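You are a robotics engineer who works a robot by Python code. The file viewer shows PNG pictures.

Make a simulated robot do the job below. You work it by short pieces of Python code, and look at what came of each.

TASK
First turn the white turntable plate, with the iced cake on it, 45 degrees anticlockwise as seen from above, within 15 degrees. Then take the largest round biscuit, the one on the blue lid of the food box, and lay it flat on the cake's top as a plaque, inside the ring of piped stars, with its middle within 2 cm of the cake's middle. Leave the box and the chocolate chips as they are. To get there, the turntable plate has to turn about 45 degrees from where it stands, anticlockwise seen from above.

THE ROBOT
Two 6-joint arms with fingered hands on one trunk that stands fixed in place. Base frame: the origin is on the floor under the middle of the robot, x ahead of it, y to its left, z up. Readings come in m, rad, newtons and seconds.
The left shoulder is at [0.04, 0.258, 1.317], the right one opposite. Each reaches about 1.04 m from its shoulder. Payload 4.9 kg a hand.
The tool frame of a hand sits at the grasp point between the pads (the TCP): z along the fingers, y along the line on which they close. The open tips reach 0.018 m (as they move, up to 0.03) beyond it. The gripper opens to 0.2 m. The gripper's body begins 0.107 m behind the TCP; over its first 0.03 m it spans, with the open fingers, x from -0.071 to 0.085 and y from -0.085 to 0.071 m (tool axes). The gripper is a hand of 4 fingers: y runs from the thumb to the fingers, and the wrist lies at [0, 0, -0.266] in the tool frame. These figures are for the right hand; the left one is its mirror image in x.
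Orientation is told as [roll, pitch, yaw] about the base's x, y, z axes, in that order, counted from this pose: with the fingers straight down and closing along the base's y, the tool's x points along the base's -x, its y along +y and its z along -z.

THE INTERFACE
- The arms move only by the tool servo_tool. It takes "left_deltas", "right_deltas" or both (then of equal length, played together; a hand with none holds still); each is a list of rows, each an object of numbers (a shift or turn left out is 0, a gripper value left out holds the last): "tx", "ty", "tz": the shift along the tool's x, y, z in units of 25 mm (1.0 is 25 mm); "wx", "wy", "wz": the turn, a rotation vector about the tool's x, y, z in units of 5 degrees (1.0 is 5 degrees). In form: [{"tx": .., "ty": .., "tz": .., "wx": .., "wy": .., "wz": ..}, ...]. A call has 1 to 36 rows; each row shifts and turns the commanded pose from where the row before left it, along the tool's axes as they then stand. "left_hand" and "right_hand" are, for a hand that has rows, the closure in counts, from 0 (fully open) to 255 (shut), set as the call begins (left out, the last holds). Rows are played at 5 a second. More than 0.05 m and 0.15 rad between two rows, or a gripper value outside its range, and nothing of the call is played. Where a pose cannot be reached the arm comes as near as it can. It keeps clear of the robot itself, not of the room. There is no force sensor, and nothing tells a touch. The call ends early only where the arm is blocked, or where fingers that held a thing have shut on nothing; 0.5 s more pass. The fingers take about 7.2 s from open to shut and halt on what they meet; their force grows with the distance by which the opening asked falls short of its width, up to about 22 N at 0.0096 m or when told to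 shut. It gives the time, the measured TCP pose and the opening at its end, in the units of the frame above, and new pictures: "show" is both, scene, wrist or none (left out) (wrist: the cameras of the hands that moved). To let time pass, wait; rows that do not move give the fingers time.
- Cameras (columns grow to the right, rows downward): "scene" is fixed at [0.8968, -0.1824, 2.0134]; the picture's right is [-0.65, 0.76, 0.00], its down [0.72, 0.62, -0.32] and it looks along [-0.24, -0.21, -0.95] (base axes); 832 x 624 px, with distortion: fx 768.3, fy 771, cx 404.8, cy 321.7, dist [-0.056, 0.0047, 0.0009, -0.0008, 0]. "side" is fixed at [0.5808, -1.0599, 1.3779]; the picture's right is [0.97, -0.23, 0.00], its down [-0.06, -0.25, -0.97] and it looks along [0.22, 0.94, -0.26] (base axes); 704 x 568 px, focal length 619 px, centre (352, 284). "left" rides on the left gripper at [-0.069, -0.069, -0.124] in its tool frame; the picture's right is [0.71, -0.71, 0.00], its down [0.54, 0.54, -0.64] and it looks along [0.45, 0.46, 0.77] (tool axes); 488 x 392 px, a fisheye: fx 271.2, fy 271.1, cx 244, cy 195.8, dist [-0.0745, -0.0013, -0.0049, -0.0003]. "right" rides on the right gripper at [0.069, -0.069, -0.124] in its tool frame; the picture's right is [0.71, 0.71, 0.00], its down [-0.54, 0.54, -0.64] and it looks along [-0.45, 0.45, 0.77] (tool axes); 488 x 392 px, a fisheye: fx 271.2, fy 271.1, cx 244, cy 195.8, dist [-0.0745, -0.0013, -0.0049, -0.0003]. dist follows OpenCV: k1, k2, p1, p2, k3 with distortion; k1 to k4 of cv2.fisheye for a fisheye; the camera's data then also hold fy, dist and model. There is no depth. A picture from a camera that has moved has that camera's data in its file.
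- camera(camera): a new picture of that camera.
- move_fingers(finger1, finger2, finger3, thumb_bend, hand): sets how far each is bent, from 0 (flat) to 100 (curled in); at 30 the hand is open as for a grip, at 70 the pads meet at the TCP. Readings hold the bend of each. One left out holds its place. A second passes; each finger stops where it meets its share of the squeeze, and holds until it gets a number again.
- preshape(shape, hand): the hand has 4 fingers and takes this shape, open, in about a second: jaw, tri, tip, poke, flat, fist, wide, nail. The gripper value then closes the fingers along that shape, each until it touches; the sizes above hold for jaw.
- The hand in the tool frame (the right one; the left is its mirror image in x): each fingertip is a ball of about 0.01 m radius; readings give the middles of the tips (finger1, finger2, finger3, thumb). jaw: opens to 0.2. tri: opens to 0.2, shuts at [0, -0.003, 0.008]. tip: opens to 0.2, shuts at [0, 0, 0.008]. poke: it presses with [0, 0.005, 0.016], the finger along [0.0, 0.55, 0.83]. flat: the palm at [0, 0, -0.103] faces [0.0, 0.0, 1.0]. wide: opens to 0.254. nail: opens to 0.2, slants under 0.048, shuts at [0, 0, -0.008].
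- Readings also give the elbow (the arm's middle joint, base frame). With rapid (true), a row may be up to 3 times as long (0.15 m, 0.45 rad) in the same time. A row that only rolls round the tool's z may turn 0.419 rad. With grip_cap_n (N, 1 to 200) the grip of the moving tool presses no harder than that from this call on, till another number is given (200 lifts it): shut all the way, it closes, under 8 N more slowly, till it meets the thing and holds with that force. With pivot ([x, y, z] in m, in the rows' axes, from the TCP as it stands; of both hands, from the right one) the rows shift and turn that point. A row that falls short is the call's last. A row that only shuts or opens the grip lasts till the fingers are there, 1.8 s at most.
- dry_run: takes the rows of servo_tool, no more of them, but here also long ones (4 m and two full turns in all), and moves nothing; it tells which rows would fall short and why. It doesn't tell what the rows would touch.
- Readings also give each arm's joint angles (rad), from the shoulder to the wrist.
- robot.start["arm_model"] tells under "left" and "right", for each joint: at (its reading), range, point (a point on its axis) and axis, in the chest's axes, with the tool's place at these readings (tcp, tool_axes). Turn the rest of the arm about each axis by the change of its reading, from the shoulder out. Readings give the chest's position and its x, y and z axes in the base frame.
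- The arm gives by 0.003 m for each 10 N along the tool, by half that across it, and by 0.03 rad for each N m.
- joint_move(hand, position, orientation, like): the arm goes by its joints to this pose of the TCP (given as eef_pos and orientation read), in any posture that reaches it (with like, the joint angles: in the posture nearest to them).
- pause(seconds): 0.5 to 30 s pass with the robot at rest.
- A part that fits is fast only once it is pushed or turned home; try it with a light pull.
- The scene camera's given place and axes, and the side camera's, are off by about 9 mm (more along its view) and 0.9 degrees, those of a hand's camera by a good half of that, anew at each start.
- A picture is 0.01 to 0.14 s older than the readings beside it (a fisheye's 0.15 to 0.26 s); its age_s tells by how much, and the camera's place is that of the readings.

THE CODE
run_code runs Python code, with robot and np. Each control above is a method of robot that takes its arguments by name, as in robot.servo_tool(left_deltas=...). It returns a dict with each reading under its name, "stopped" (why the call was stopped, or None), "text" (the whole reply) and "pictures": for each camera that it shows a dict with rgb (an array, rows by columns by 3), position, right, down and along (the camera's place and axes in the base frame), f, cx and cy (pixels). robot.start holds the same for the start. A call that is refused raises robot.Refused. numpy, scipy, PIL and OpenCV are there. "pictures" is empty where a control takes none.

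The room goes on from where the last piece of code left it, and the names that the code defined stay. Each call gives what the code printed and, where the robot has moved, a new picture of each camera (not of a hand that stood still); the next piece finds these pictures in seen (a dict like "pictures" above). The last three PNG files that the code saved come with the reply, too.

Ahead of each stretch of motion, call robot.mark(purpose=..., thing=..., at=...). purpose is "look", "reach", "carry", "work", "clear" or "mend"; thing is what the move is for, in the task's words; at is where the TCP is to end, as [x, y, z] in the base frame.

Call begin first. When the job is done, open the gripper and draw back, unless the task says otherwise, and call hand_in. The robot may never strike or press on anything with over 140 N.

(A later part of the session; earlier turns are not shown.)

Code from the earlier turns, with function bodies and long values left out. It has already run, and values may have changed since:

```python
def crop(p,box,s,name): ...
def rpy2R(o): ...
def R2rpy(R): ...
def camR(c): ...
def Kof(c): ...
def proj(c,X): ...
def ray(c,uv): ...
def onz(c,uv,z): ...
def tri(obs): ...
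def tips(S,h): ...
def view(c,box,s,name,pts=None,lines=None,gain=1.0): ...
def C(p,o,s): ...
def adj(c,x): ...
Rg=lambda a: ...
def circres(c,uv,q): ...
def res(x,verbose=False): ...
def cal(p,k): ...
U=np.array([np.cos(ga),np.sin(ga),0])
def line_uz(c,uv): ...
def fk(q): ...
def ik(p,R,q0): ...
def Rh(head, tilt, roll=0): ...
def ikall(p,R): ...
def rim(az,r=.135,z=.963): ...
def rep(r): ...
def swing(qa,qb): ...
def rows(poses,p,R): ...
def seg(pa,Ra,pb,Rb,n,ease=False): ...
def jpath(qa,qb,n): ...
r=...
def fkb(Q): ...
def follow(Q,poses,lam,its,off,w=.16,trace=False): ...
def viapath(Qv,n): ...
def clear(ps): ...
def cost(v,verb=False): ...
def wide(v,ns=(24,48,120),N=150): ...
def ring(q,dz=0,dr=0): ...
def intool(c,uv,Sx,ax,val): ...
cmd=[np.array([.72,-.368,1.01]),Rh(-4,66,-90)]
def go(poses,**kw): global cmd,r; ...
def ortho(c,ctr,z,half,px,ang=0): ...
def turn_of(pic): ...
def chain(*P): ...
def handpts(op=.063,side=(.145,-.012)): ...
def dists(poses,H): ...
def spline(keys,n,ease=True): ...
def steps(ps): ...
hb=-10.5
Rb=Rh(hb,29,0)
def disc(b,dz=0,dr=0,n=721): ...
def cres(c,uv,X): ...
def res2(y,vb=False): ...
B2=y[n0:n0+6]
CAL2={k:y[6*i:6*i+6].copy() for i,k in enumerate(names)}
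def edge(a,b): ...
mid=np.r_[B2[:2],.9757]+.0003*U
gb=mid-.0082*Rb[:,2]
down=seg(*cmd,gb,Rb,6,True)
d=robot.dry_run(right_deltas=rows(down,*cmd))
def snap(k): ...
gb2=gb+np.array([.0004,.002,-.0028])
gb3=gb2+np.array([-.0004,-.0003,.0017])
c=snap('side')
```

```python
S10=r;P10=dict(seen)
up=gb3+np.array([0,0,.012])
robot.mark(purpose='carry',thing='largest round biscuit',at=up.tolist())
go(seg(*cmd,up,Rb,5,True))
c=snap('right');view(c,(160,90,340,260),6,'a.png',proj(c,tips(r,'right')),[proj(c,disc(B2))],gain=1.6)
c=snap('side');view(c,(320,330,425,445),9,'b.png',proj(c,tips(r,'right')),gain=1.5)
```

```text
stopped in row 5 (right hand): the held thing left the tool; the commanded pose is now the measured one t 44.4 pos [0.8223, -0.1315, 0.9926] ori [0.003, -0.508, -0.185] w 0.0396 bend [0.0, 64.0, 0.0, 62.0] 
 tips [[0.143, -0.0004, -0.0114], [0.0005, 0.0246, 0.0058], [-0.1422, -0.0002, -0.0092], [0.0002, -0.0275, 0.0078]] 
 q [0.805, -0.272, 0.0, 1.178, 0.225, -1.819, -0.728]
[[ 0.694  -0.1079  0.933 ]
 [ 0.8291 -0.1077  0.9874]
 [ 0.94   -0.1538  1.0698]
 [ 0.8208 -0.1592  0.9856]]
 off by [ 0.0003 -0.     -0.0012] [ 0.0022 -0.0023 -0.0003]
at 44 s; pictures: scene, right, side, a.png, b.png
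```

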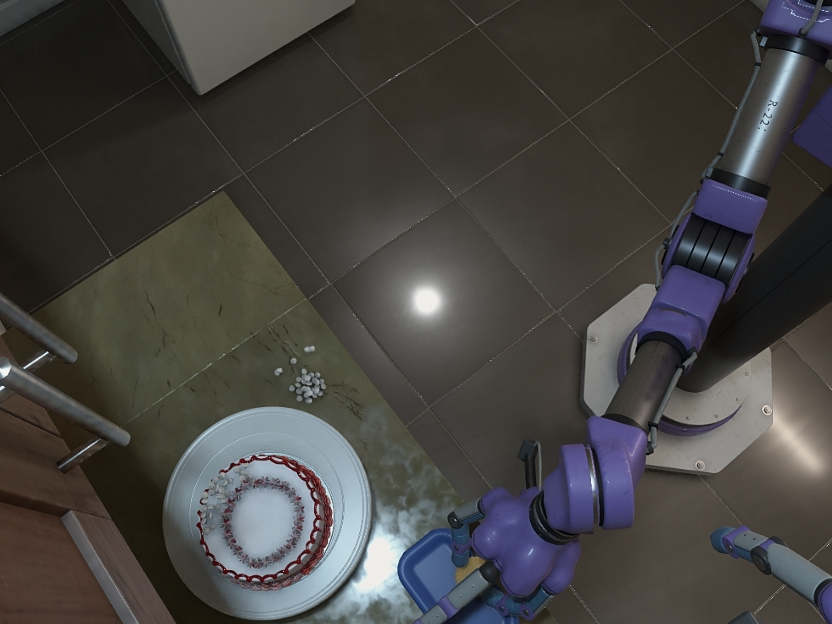

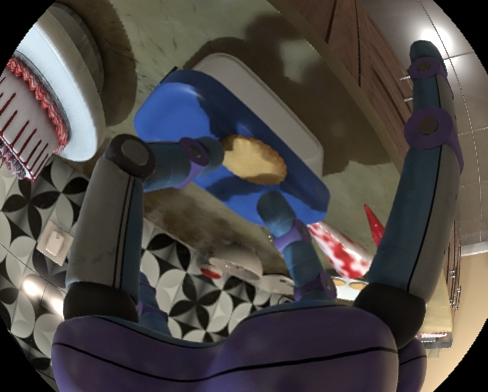

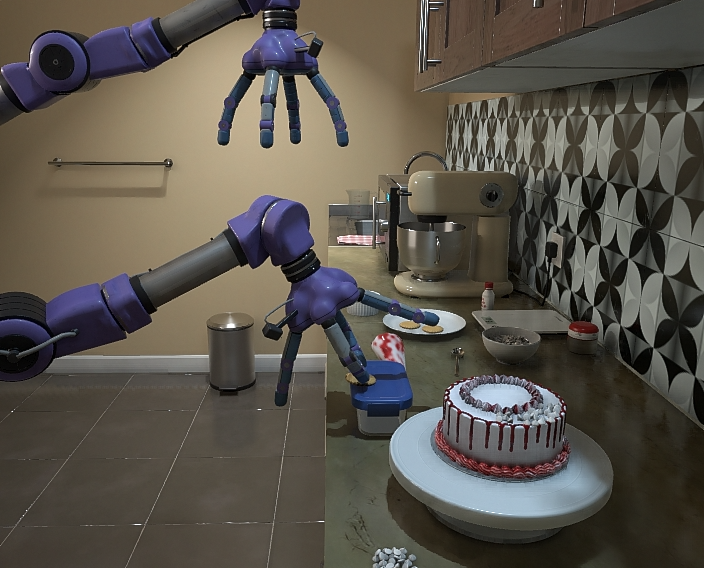

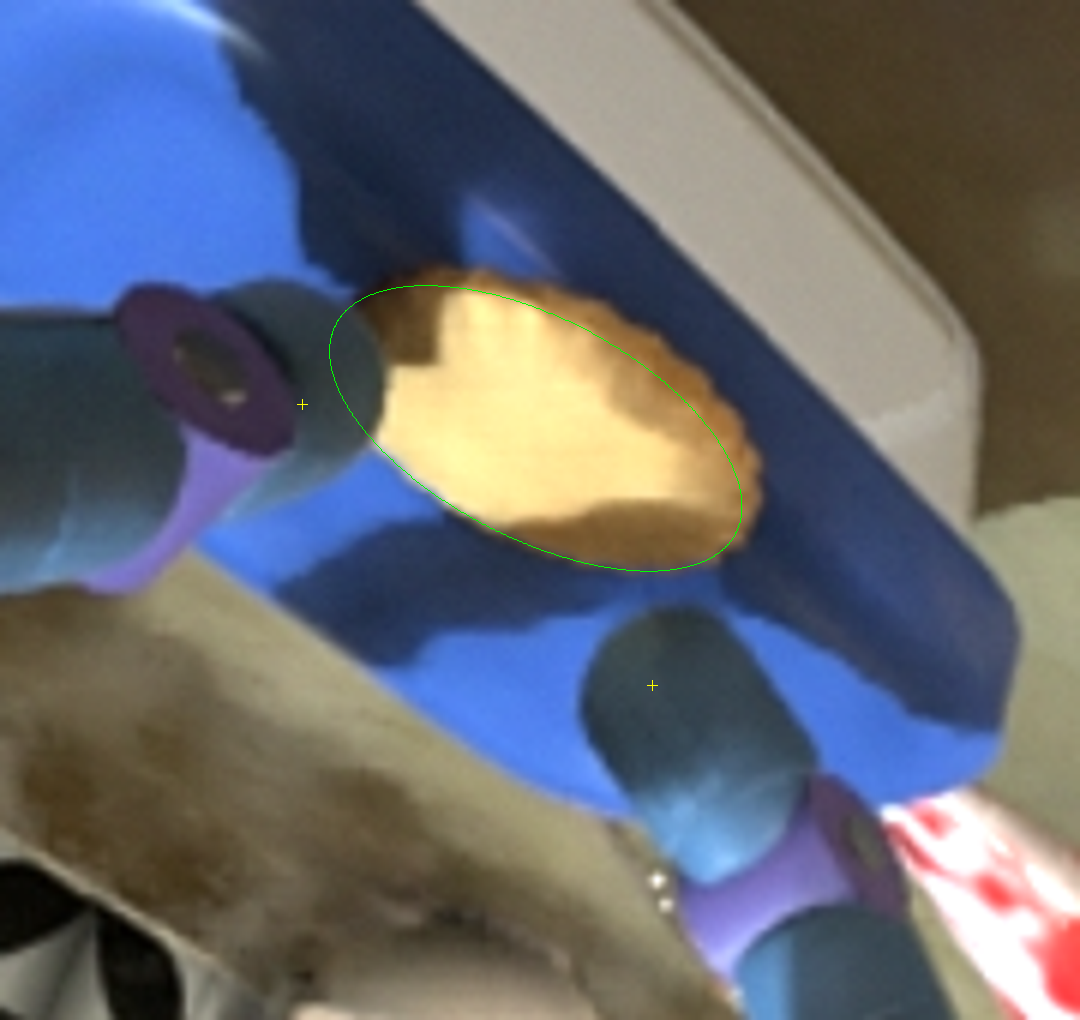

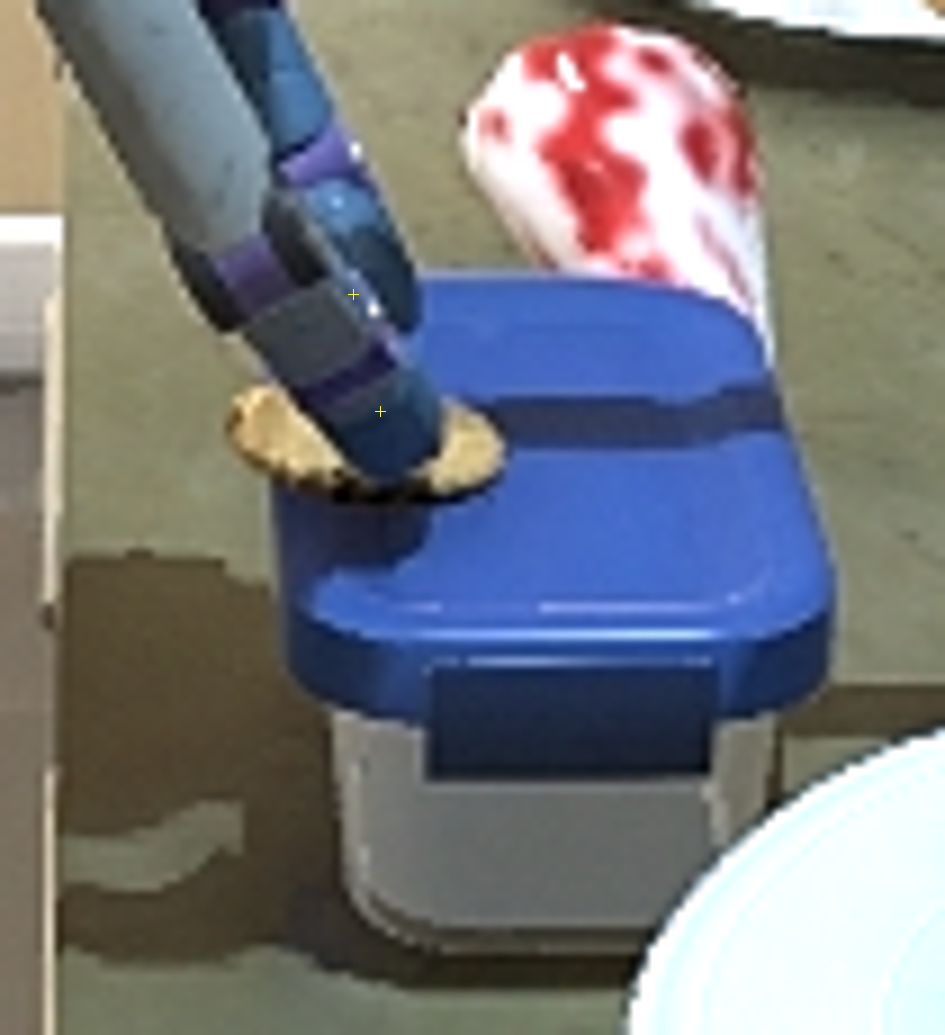

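```python
S11=r;P11=dict(seen)
cmd=[np.array(r['right_eef_pos']),rpy2R(r['right_orientation'])]
hov=cmd[0]+np.array([-.002,0,.016])
robot.mark(purpose='mend',thing='largest round biscuit',at=hov.tolist())
go(seg(*cmd,hov,Rh(hb,26,0),3))
r=robot.preshape(shape='nail',hand='right');rep(r)
go([tuple(cmd)]*25,right_hand=180,grip_cap_n=10)
c=snap('right');view(c,(110,90,350,310),5,'a.png',proj(c,tips(r,'right')),[proj(c,disc(B2))],gain=1.8)
c=snap('side');view(c,(310,300,425,425),9,'b.png',proj(c,tips(r,'right')),gain=1.6)
c=snap('scene');view(c,(410,480,580,624),7,'c.png',proj(c,tips(r,'right')),gain=1.8)
```

```text
None t 45.6 pos [0.8203, -0.1328, 1.0081] ori [0.001, -0.453, -0.186] w 0.0352 bend [0.0, 63.0, 0.0, 63.0] 
 tips [[0.1457, -0.0006, -0.0128], [0.0002, 0.0268, 0.008], [-0.1464, -0.0006, -0.0135], [-0.0002, -0.0283, 0.0073]] 
 q [0.862, -0.26, 0.0, 1.14, 0.305, -1.92, -0.675]
[[ 0.6859 -0.1081  0.9558]
 [ 0.8285 -0.1071  1.0008]
 [ 0.9437 -0.1567  1.0843]
 [ 0.8184 -0.1612  1.0016]]
 off by [ 0.     -0.0013 -0.0005] [ 0.001   0.0006 -0.0023]
None t 46.5 pos [0.8204, -0.1328, 1.0083] ori [0.001, -0.453, -0.186] w 0.1873 bend [0.0, 33.0, 0.0, 32.0] 
 tips [[0.1457, -0.0006, -0.0128], [0.0, 0.0996, 0.0122], [-0.1464, -0.0006, -0.0135], [0.0003, -0.1077, 0.0085]] 
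 q [0.862, -0.26, 0.0, 1.14, 0.305, -1.92, -0.675]
[[ 0.686  -0.1081  0.956 ]
 [ 0.844  -0.0359  0.9974]
 [ 0.9438 -0.1567  1.0845]
 [ 0.8039 -0.2393  1.0004]]
None t 54.4 pos [0.8204, -0.1328, 1.0082] ori [0.003, -0.453, -0.186] w 0.0578 bend [0.0, 61.0, 0.0, 53.0] 
 tips [[0.1451, -0.0007, -0.0127], [0.0001, 0.0392, -0.0012], [-0.1464, -0.0006, -0.0135], [-0.0002, -0.0392, 0.0002]] 
 q [0.862, -0.26, 0.0, 1.14, 0.305, -1.92, -0.675]
[[ 0.6866 -0.1084  0.9561]
 [ 0.827  -0.0942  1.0093]
 [ 0.9438 -0.1567  1.0844]
 [ 0.8135 -0.1714  1.008 ]]
 off by [ 0.0001 -0.0013 -0.0004] [ 0.0028  0.0003 -0.0014]
at 54 s; pictures: scene, right, side, a.png, b.png, c.png
```

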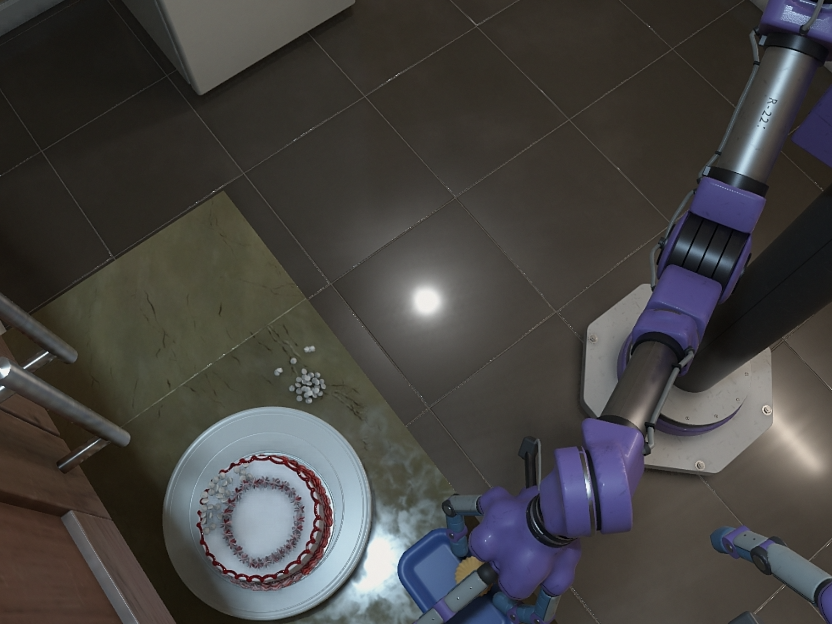

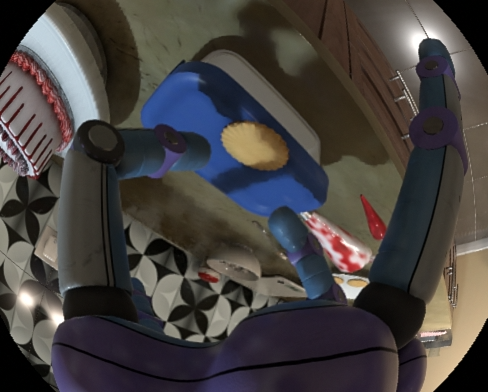

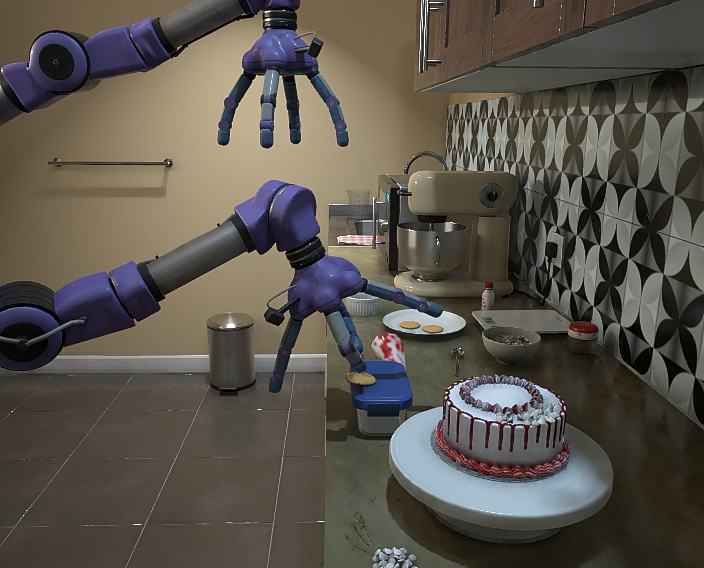

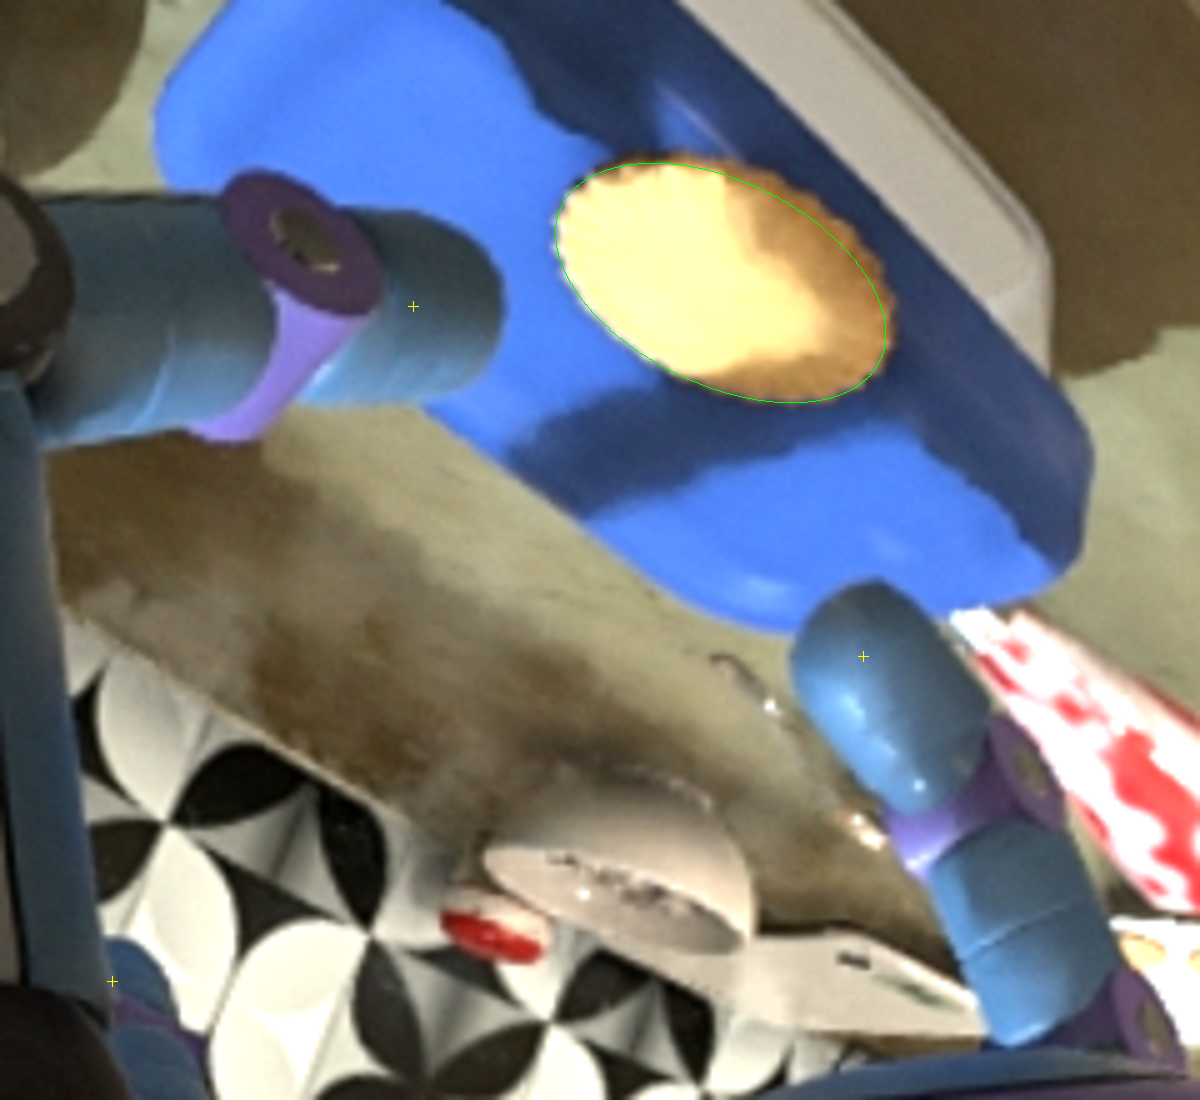

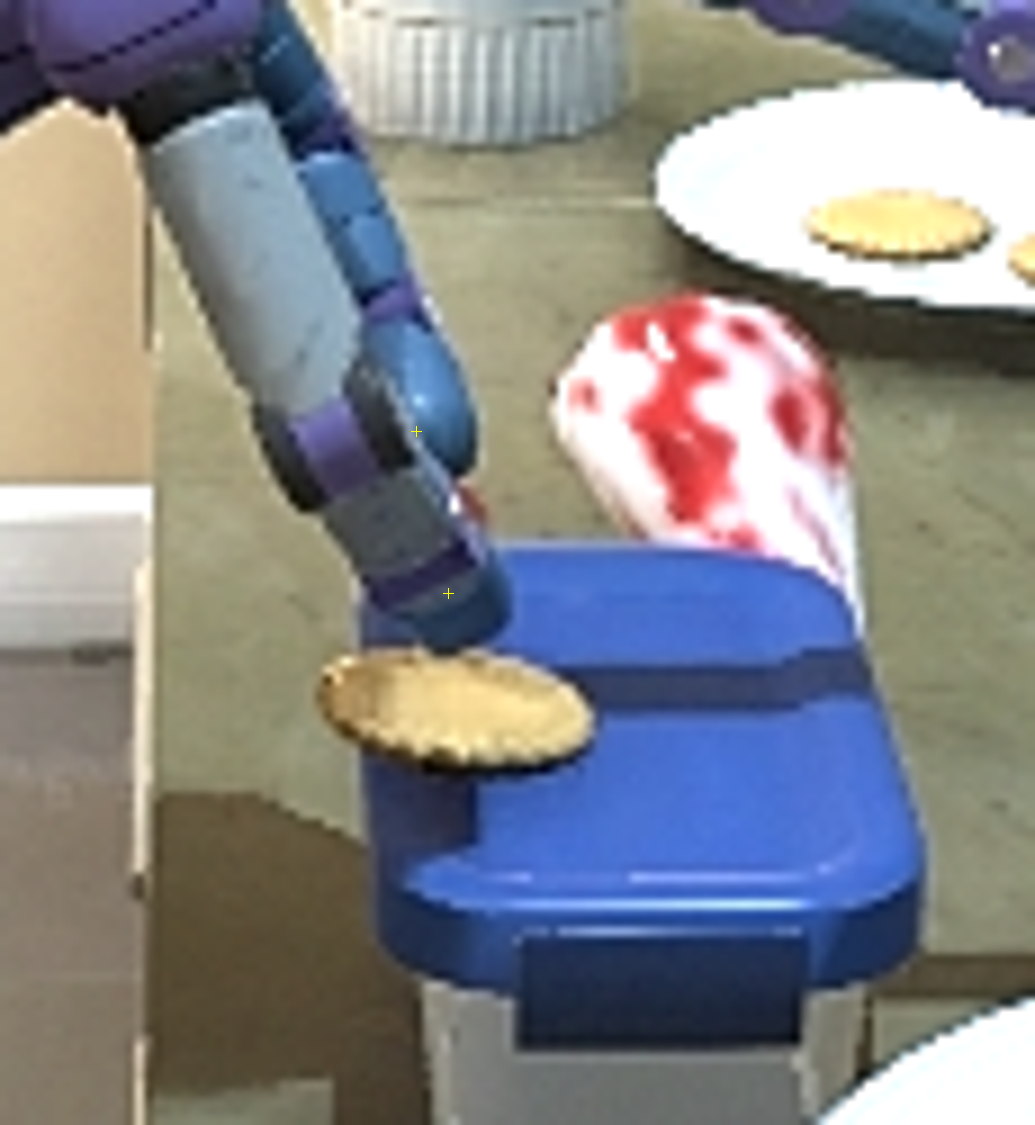

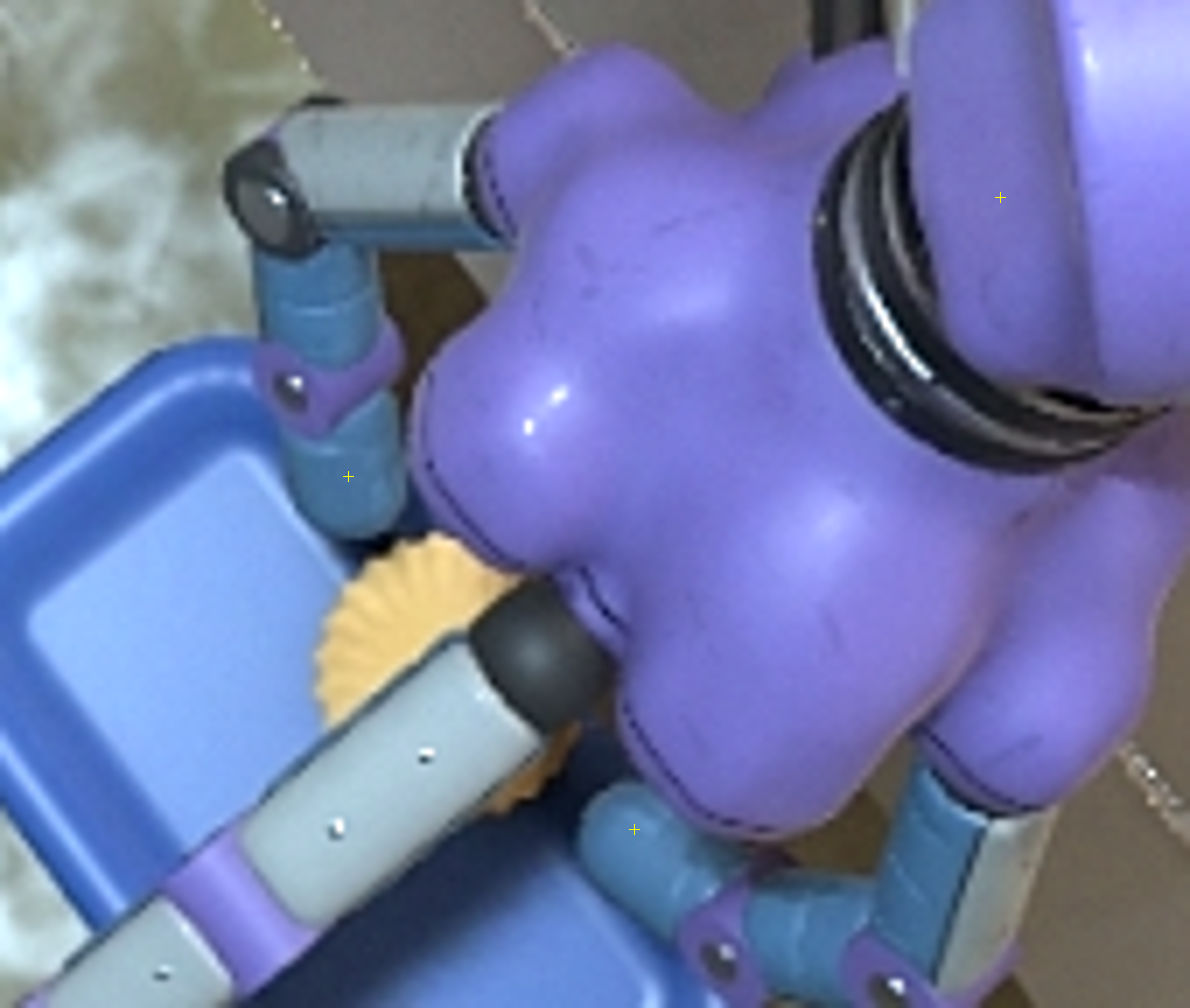

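```python
S12=r;P12=dict(seen)
hb=-11.5;Rb=Rh(hb,12,0)
h2=np.r_[B2[:2],.987]-.0015*U+np.array([0,.001,0])
mv=seg(*cmd,h2,Rb,6,True)
d=robot.dry_run(right_deltas=rows(mv+[(h2-[0,0,.02],Rb),(h2+[0,0,.06],Rb)],*cmd));print(d['text'],ik(h2-[0,0,.02],Rb,r['right_joint angles']))
def pics(b=None):
    b=B2 if b is None else b
    c=snap('right');view(c,(150,100,340,270),6,'a.png',proj(c,tips(r,'right')),[proj(c,disc(b))],gain=1.6)
    c=snap('side');view(c,(315,325,425,435),9,'b.png',proj(c,tips(r,'right')),gain=1.6)
    c=snap('scene');view(c,(410,480,580,624),6,'c.png',proj(c,tips(r,'right')),gain=1.8)
if 'every row is in reach' in d['text']:
    robot.mark(purpose='reach',thing='largest round biscuit',at=h2.tolist())
    go(mv,right_hand=187);pics()
```

```text
every row is in reach
right fingertips at the last pose, as now bent (base frame): [[0.682, -0.104, 1.03], [0.831, -0.095, 1.048], [0.961, -0.161, 1.09], [0.815, -0.171, 1.047]] (array([ 1.0875, -0.196 ,  0.    ,  0.6858,  0.46  , -1.9292, -0.5986]), np.float64(1.2531431327585128e-13))
None t 56.0 pos [0.8235, -0.1334, 0.988] ori [-0.001, -0.207, -0.203] w 0.0531 bend [0.0, 63.0, 0.0, 54.0] 
 tips [[0.1469, -0.0001, -0.0134], [0.0009, 0.0362, -0.004], [-0.1464, -0.0006, -0.0135], [-0.0005, -0.0358, -0.0044]] 
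 q [1.103, -0.195, 0.0, 0.71, 0.492, -1.991, -0.569]
[[ 0.68   -0.1039  0.9709]
 [ 0.8291 -0.0976  0.9917]
 [ 0.961  -0.1623  1.0313]
 [ 0.8159 -0.1684  0.9924]]
 off by [-0.0006 -0.0009  0.001 ] [-0.0005  0.0026 -0.0025]
at 56 s; pictures: scene, right, side, a.png, b.png, c.png
```

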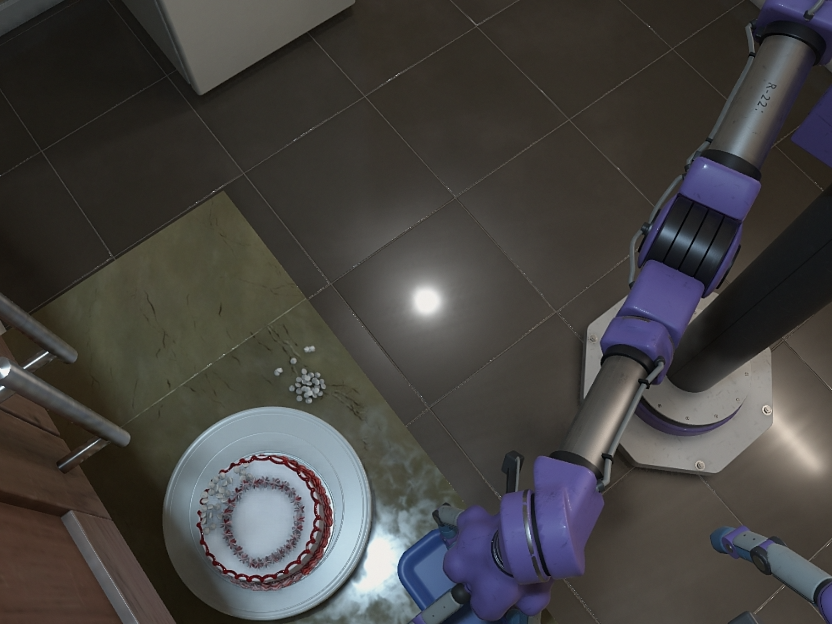

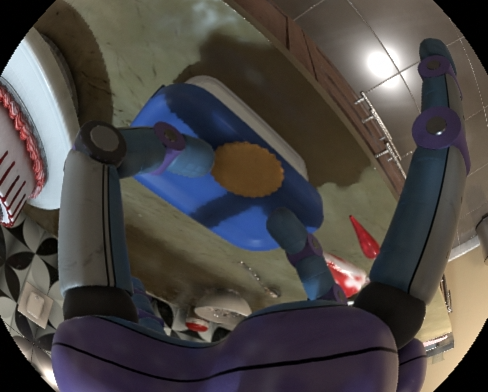

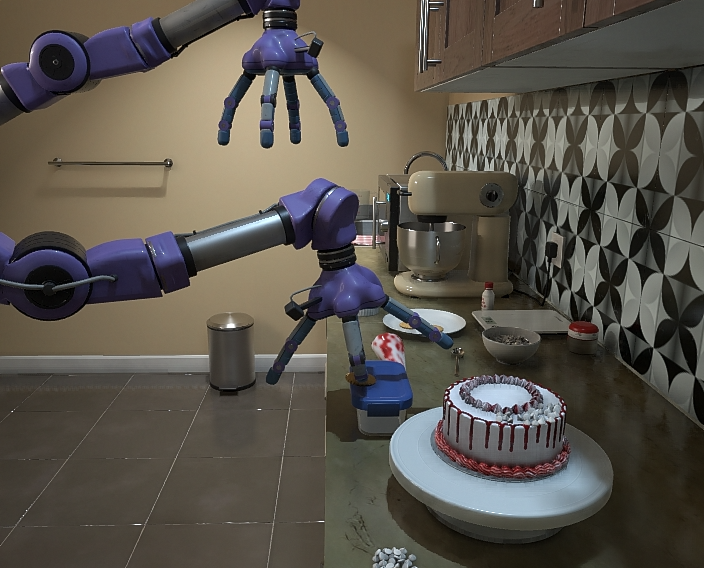

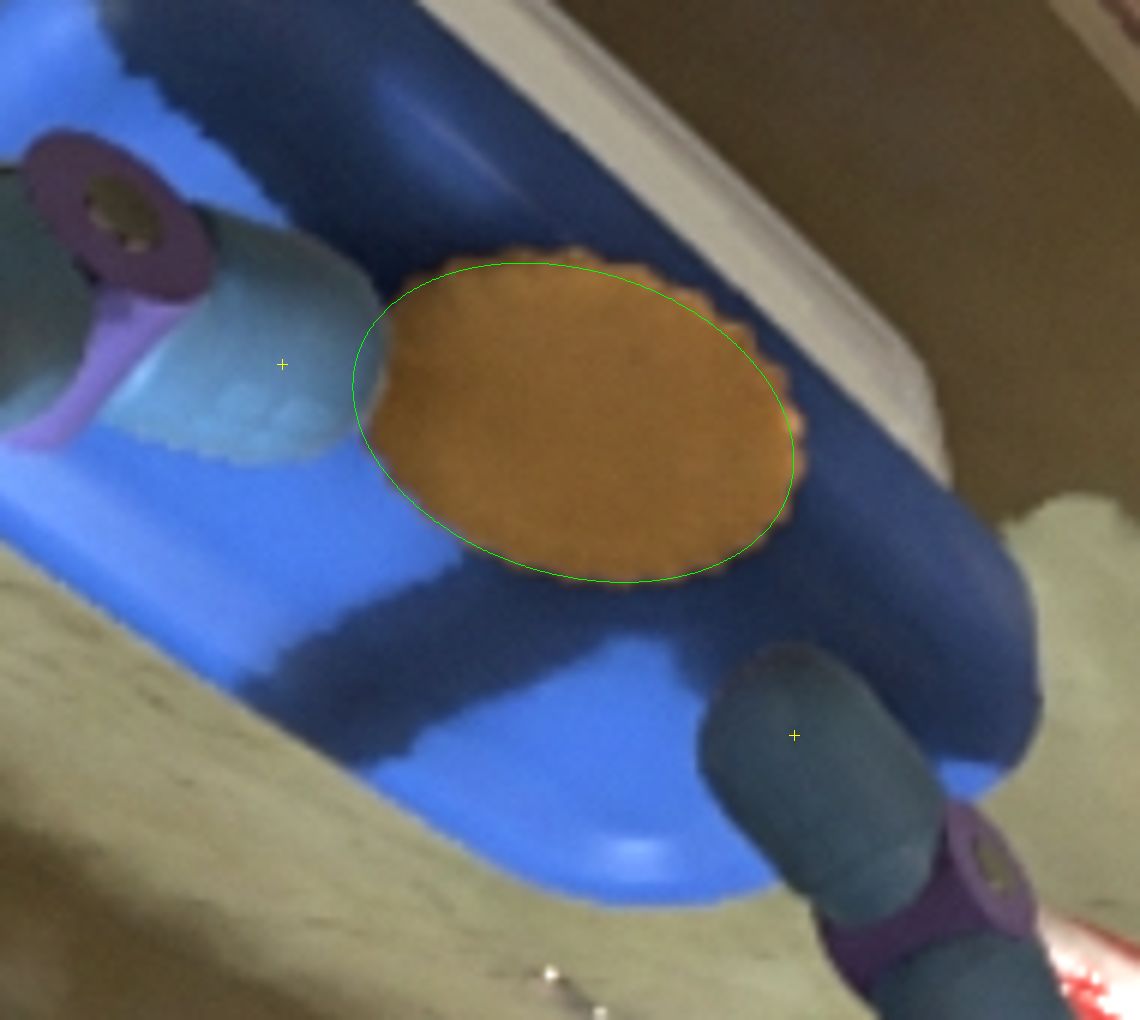

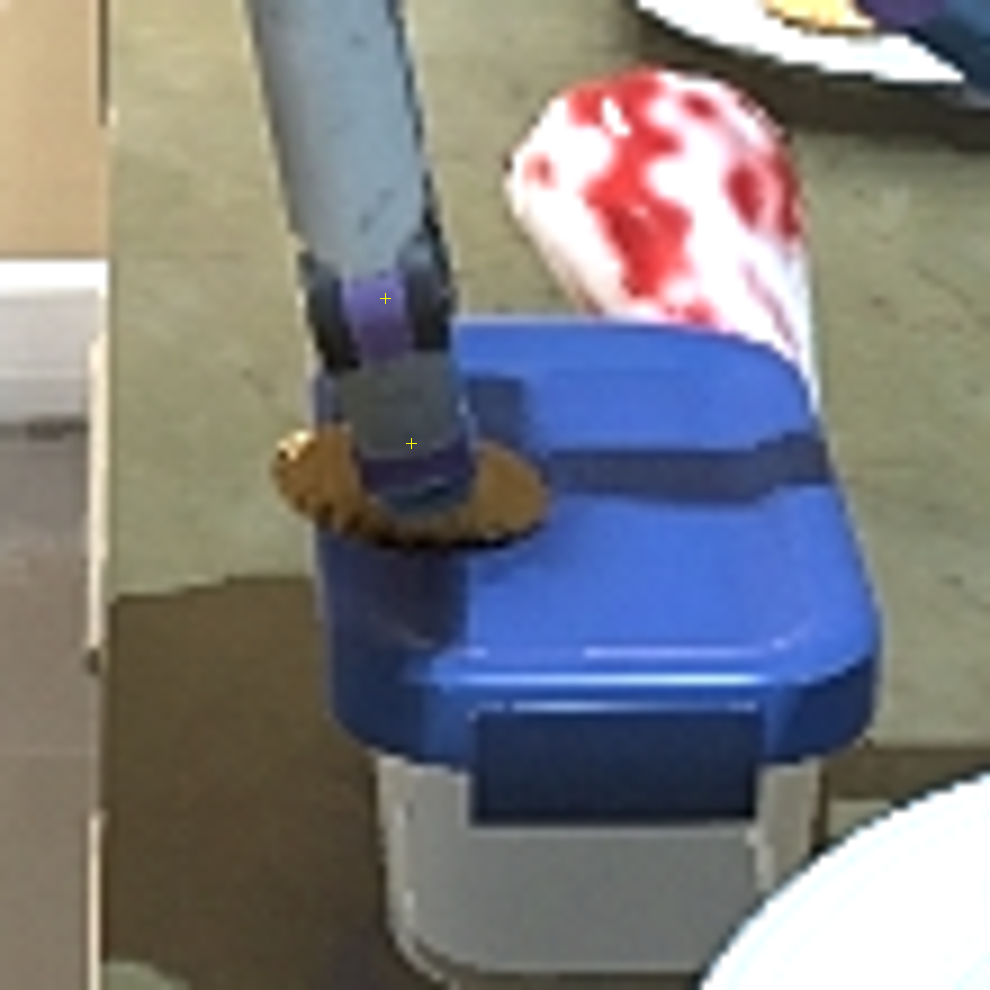

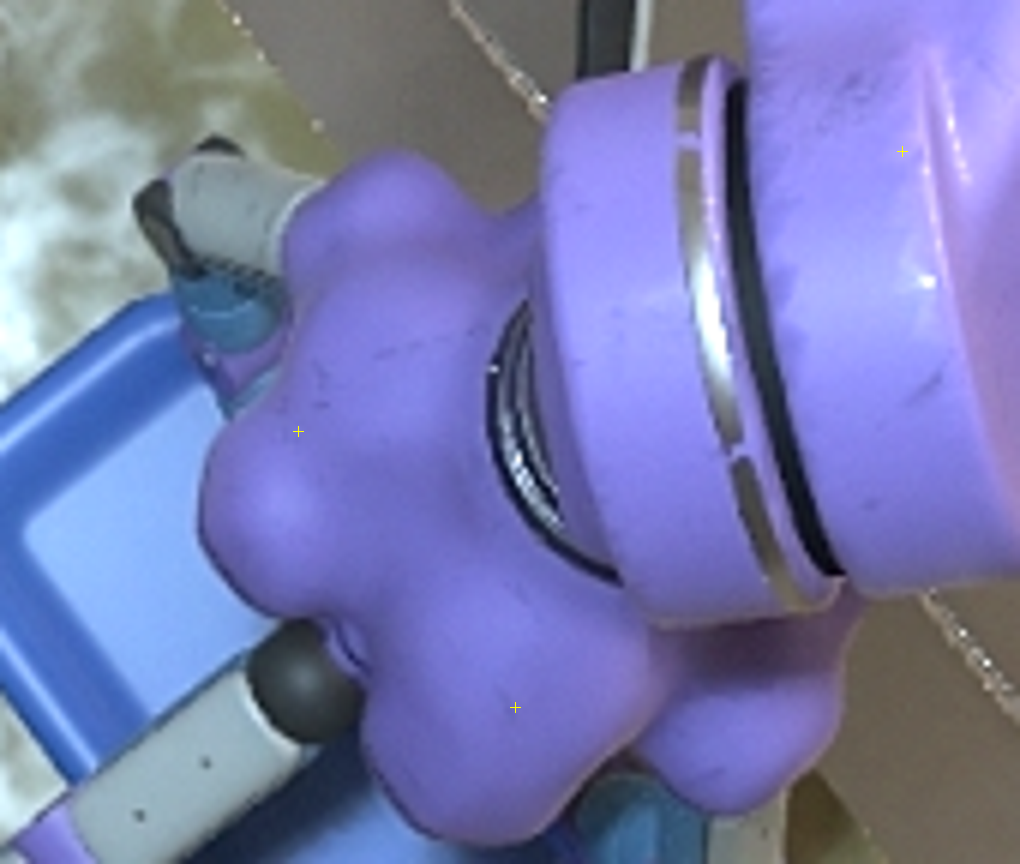

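```python
S13=r;P13=dict(seen)
g4=np.r_[B2[:2],.9705]+.0006*U+np.array([.0005,.001,0])
robot.mark(purpose='reach',thing='largest round biscuit',at=g4.tolist())
go(seg(*cmd,g4,Rb,5,True));print('fk',fk(np.array(r['right_joint angles']))[0]-cmd[0]);pics()
```

```text
None t 57.4 pos [0.8267, -0.1344, 0.9718] ori [-0.003, -0.207, -0.203] w 0.0531 bend [0.0, 63.0, 0.0, 54.0] 
 tips [[0.1469, -0.0001, -0.0134], [0.0009, 0.0362, -0.004], [-0.1464, -0.0006, -0.0135], [-0.0005, -0.0358, -0.0044]] 
 q [1.103, -0.194, 0.0, 0.67, 0.463, -1.932, -0.595]
[[ 0.6832 -0.1049  0.9547]
 [ 0.8324 -0.0986  0.9754]
 [ 0.9642 -0.1633  1.0151]
 [ 0.8191 -0.1694  0.9763]]
 off by [ 0.     -0.0014  0.0013] [-0.0024  0.003  -0.0029]
fk [-0.0009 -0.0009  0.0013]
at 58 s; pictures: scene, right, side, a.png, b.png, c.png
```

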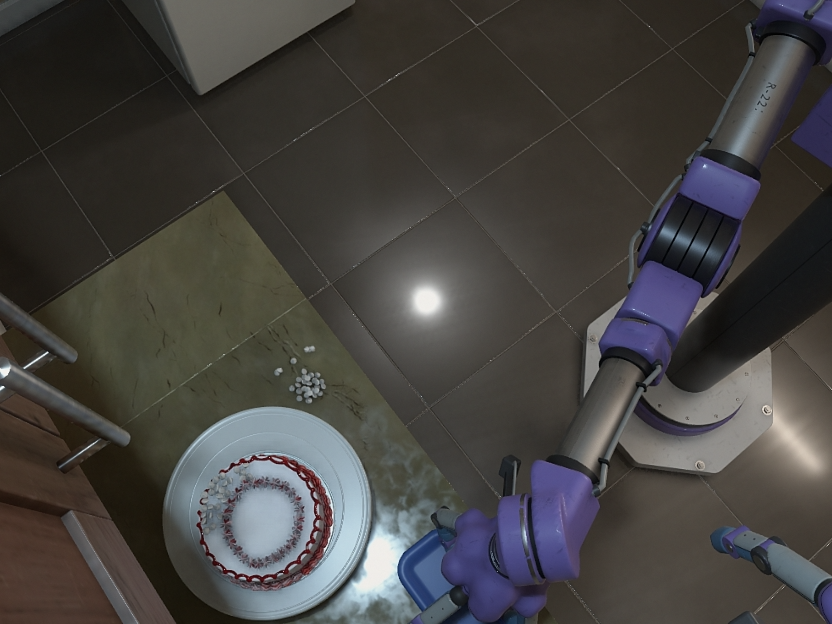

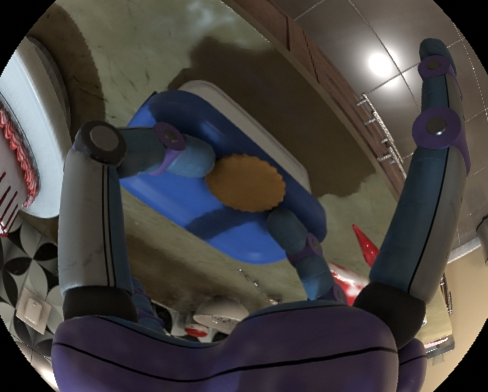

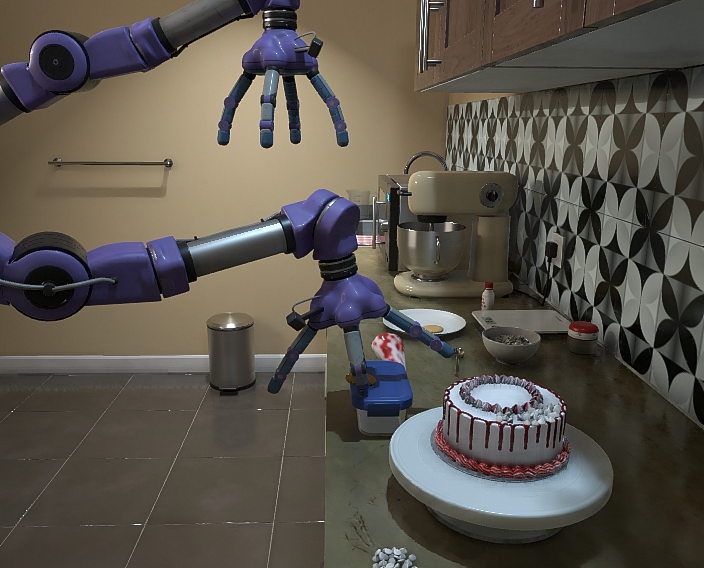

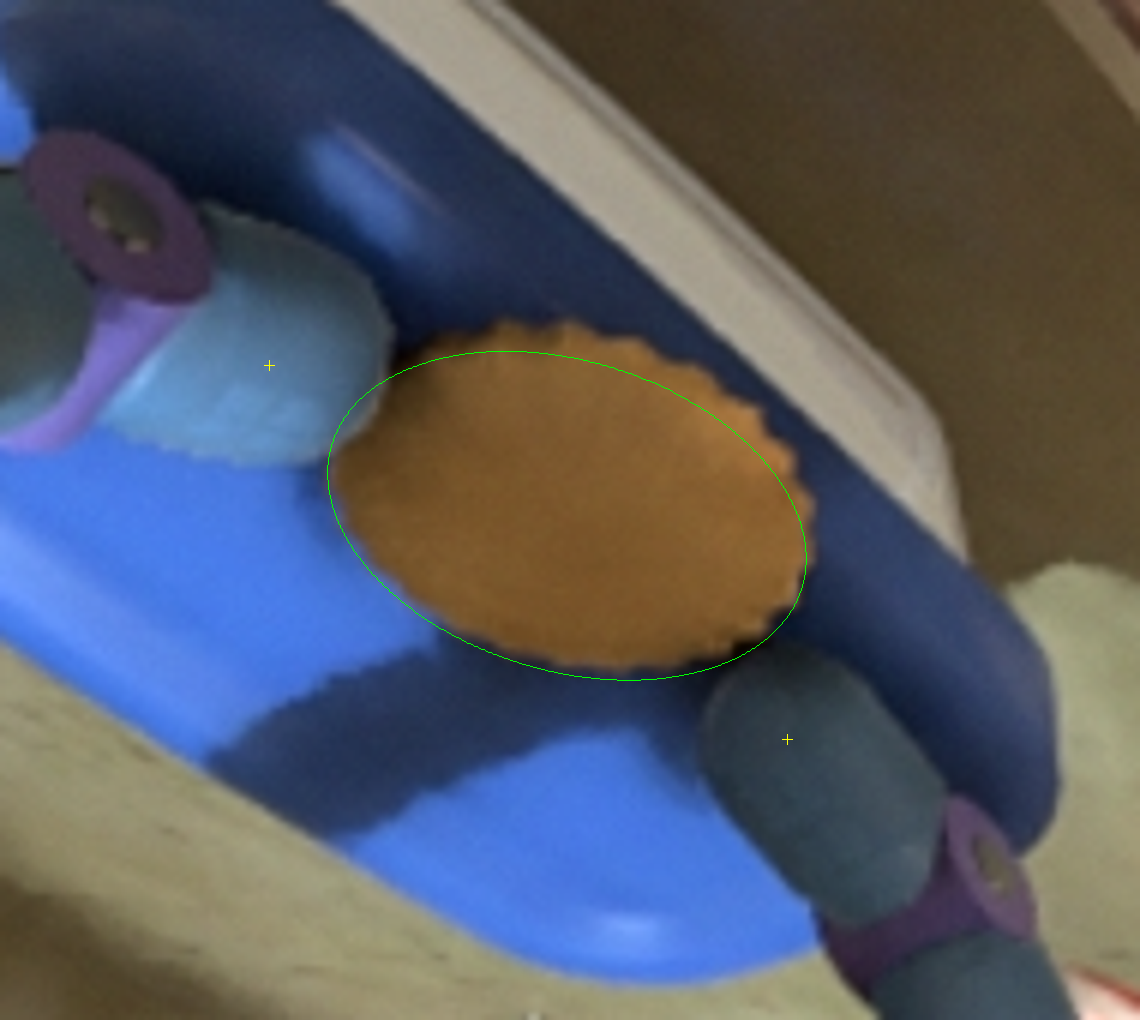

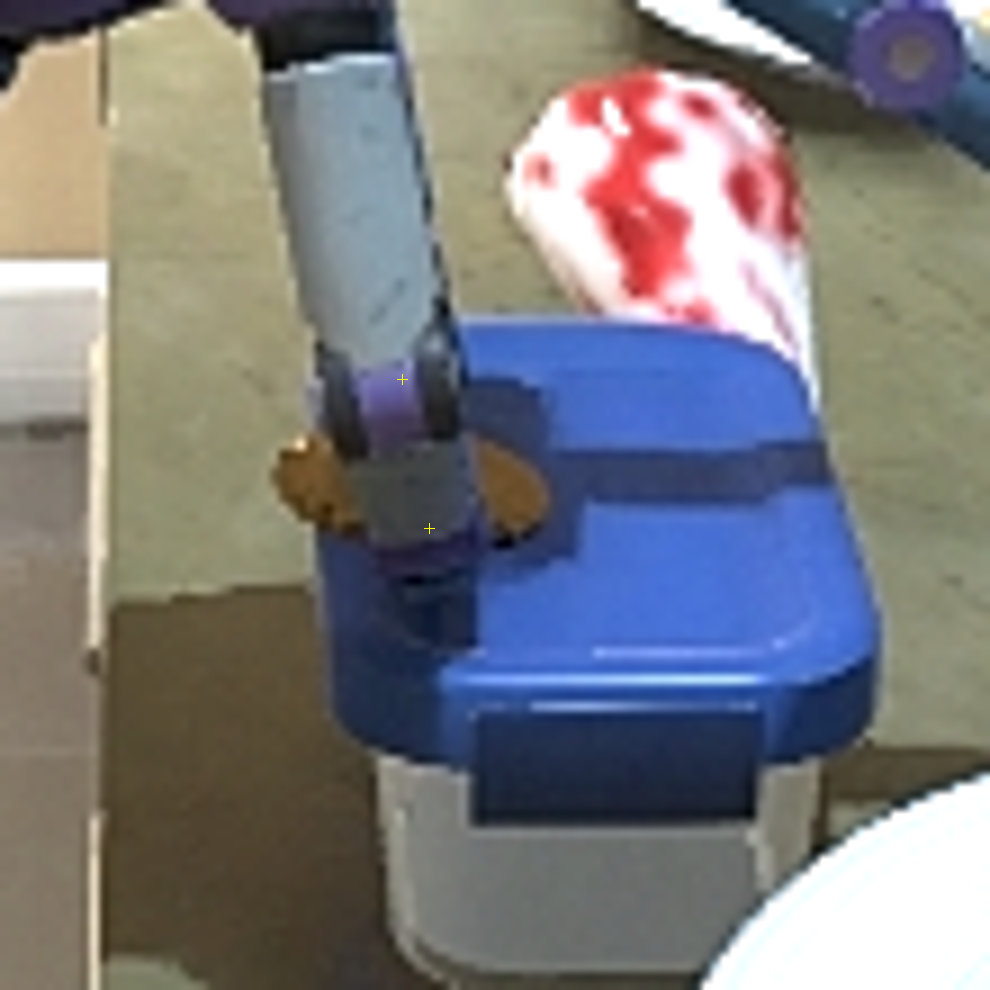

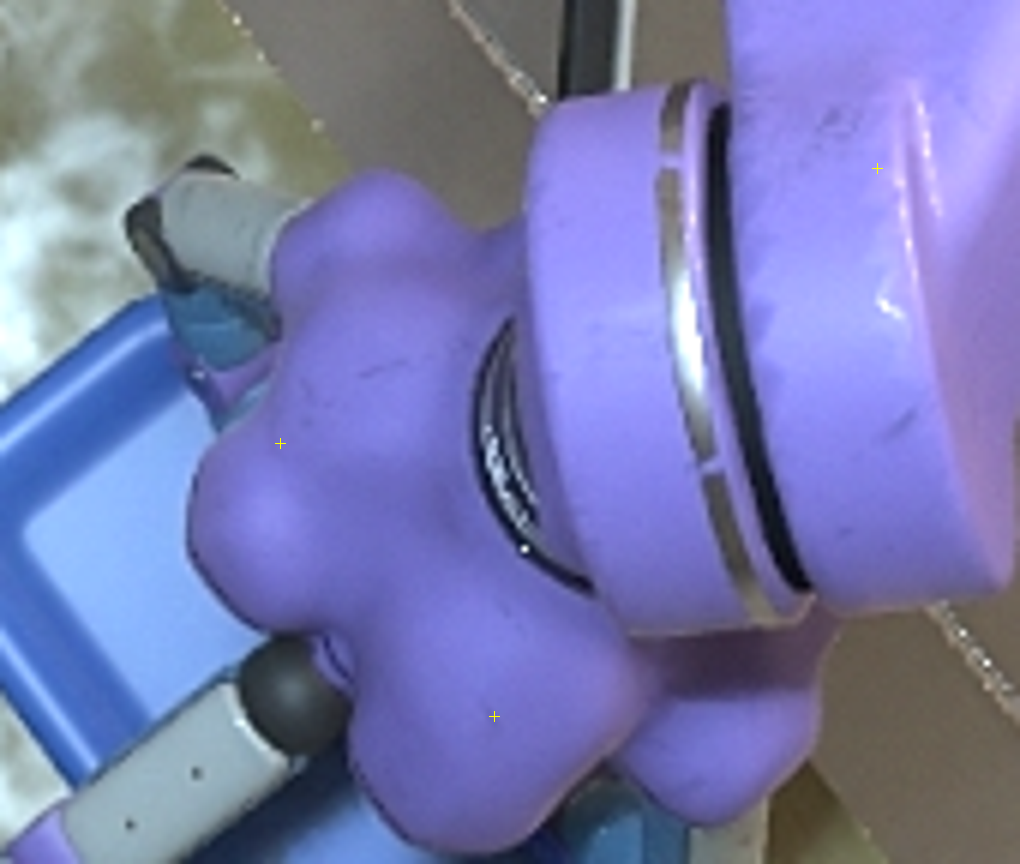

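```python
S14=r;P14=dict(seen)
g5=g4+np.array([0,.0003,-.0032])
robot.mark(purpose='reach',thing='largest round biscuit',at=g5.tolist())
go(seg(*cmd,g5,Rb,2));print('fk',fk(np.array(r['right_joint angles']))[0]-cmd[0]);pics()
```

```text
None t 58.4 pos [0.8269, -0.133, 0.9713] ori [-0.001, -0.209, -0.203] w 0.0529 bend [0.0, 63.0, 0.0, 53.0] 
 tips [[0.1469, -0.0001, -0.0134], [0.0009, 0.0362, -0.004], [-0.1464, -0.0006, -0.0135], [-0.0001, -0.0364, -0.0052]] 
 q [1.103, -0.194, 0.0, 0.668, 0.459, -1.927, -0.597]
[[ 0.6834 -0.1036  0.9539]
 [ 0.8325 -0.0972  0.975 ]
 [ 0.9643 -0.1619  1.0149]
 [ 0.8186 -0.1684  0.9764]]
 off by [ 0.0002 -0.0003  0.004 ] [-0.0009  0.0006 -0.0025]
fk [-0.0003 -0.0014  0.0039]
at 60 s; pictures: scene, side, a.png, b.png, c.png
```

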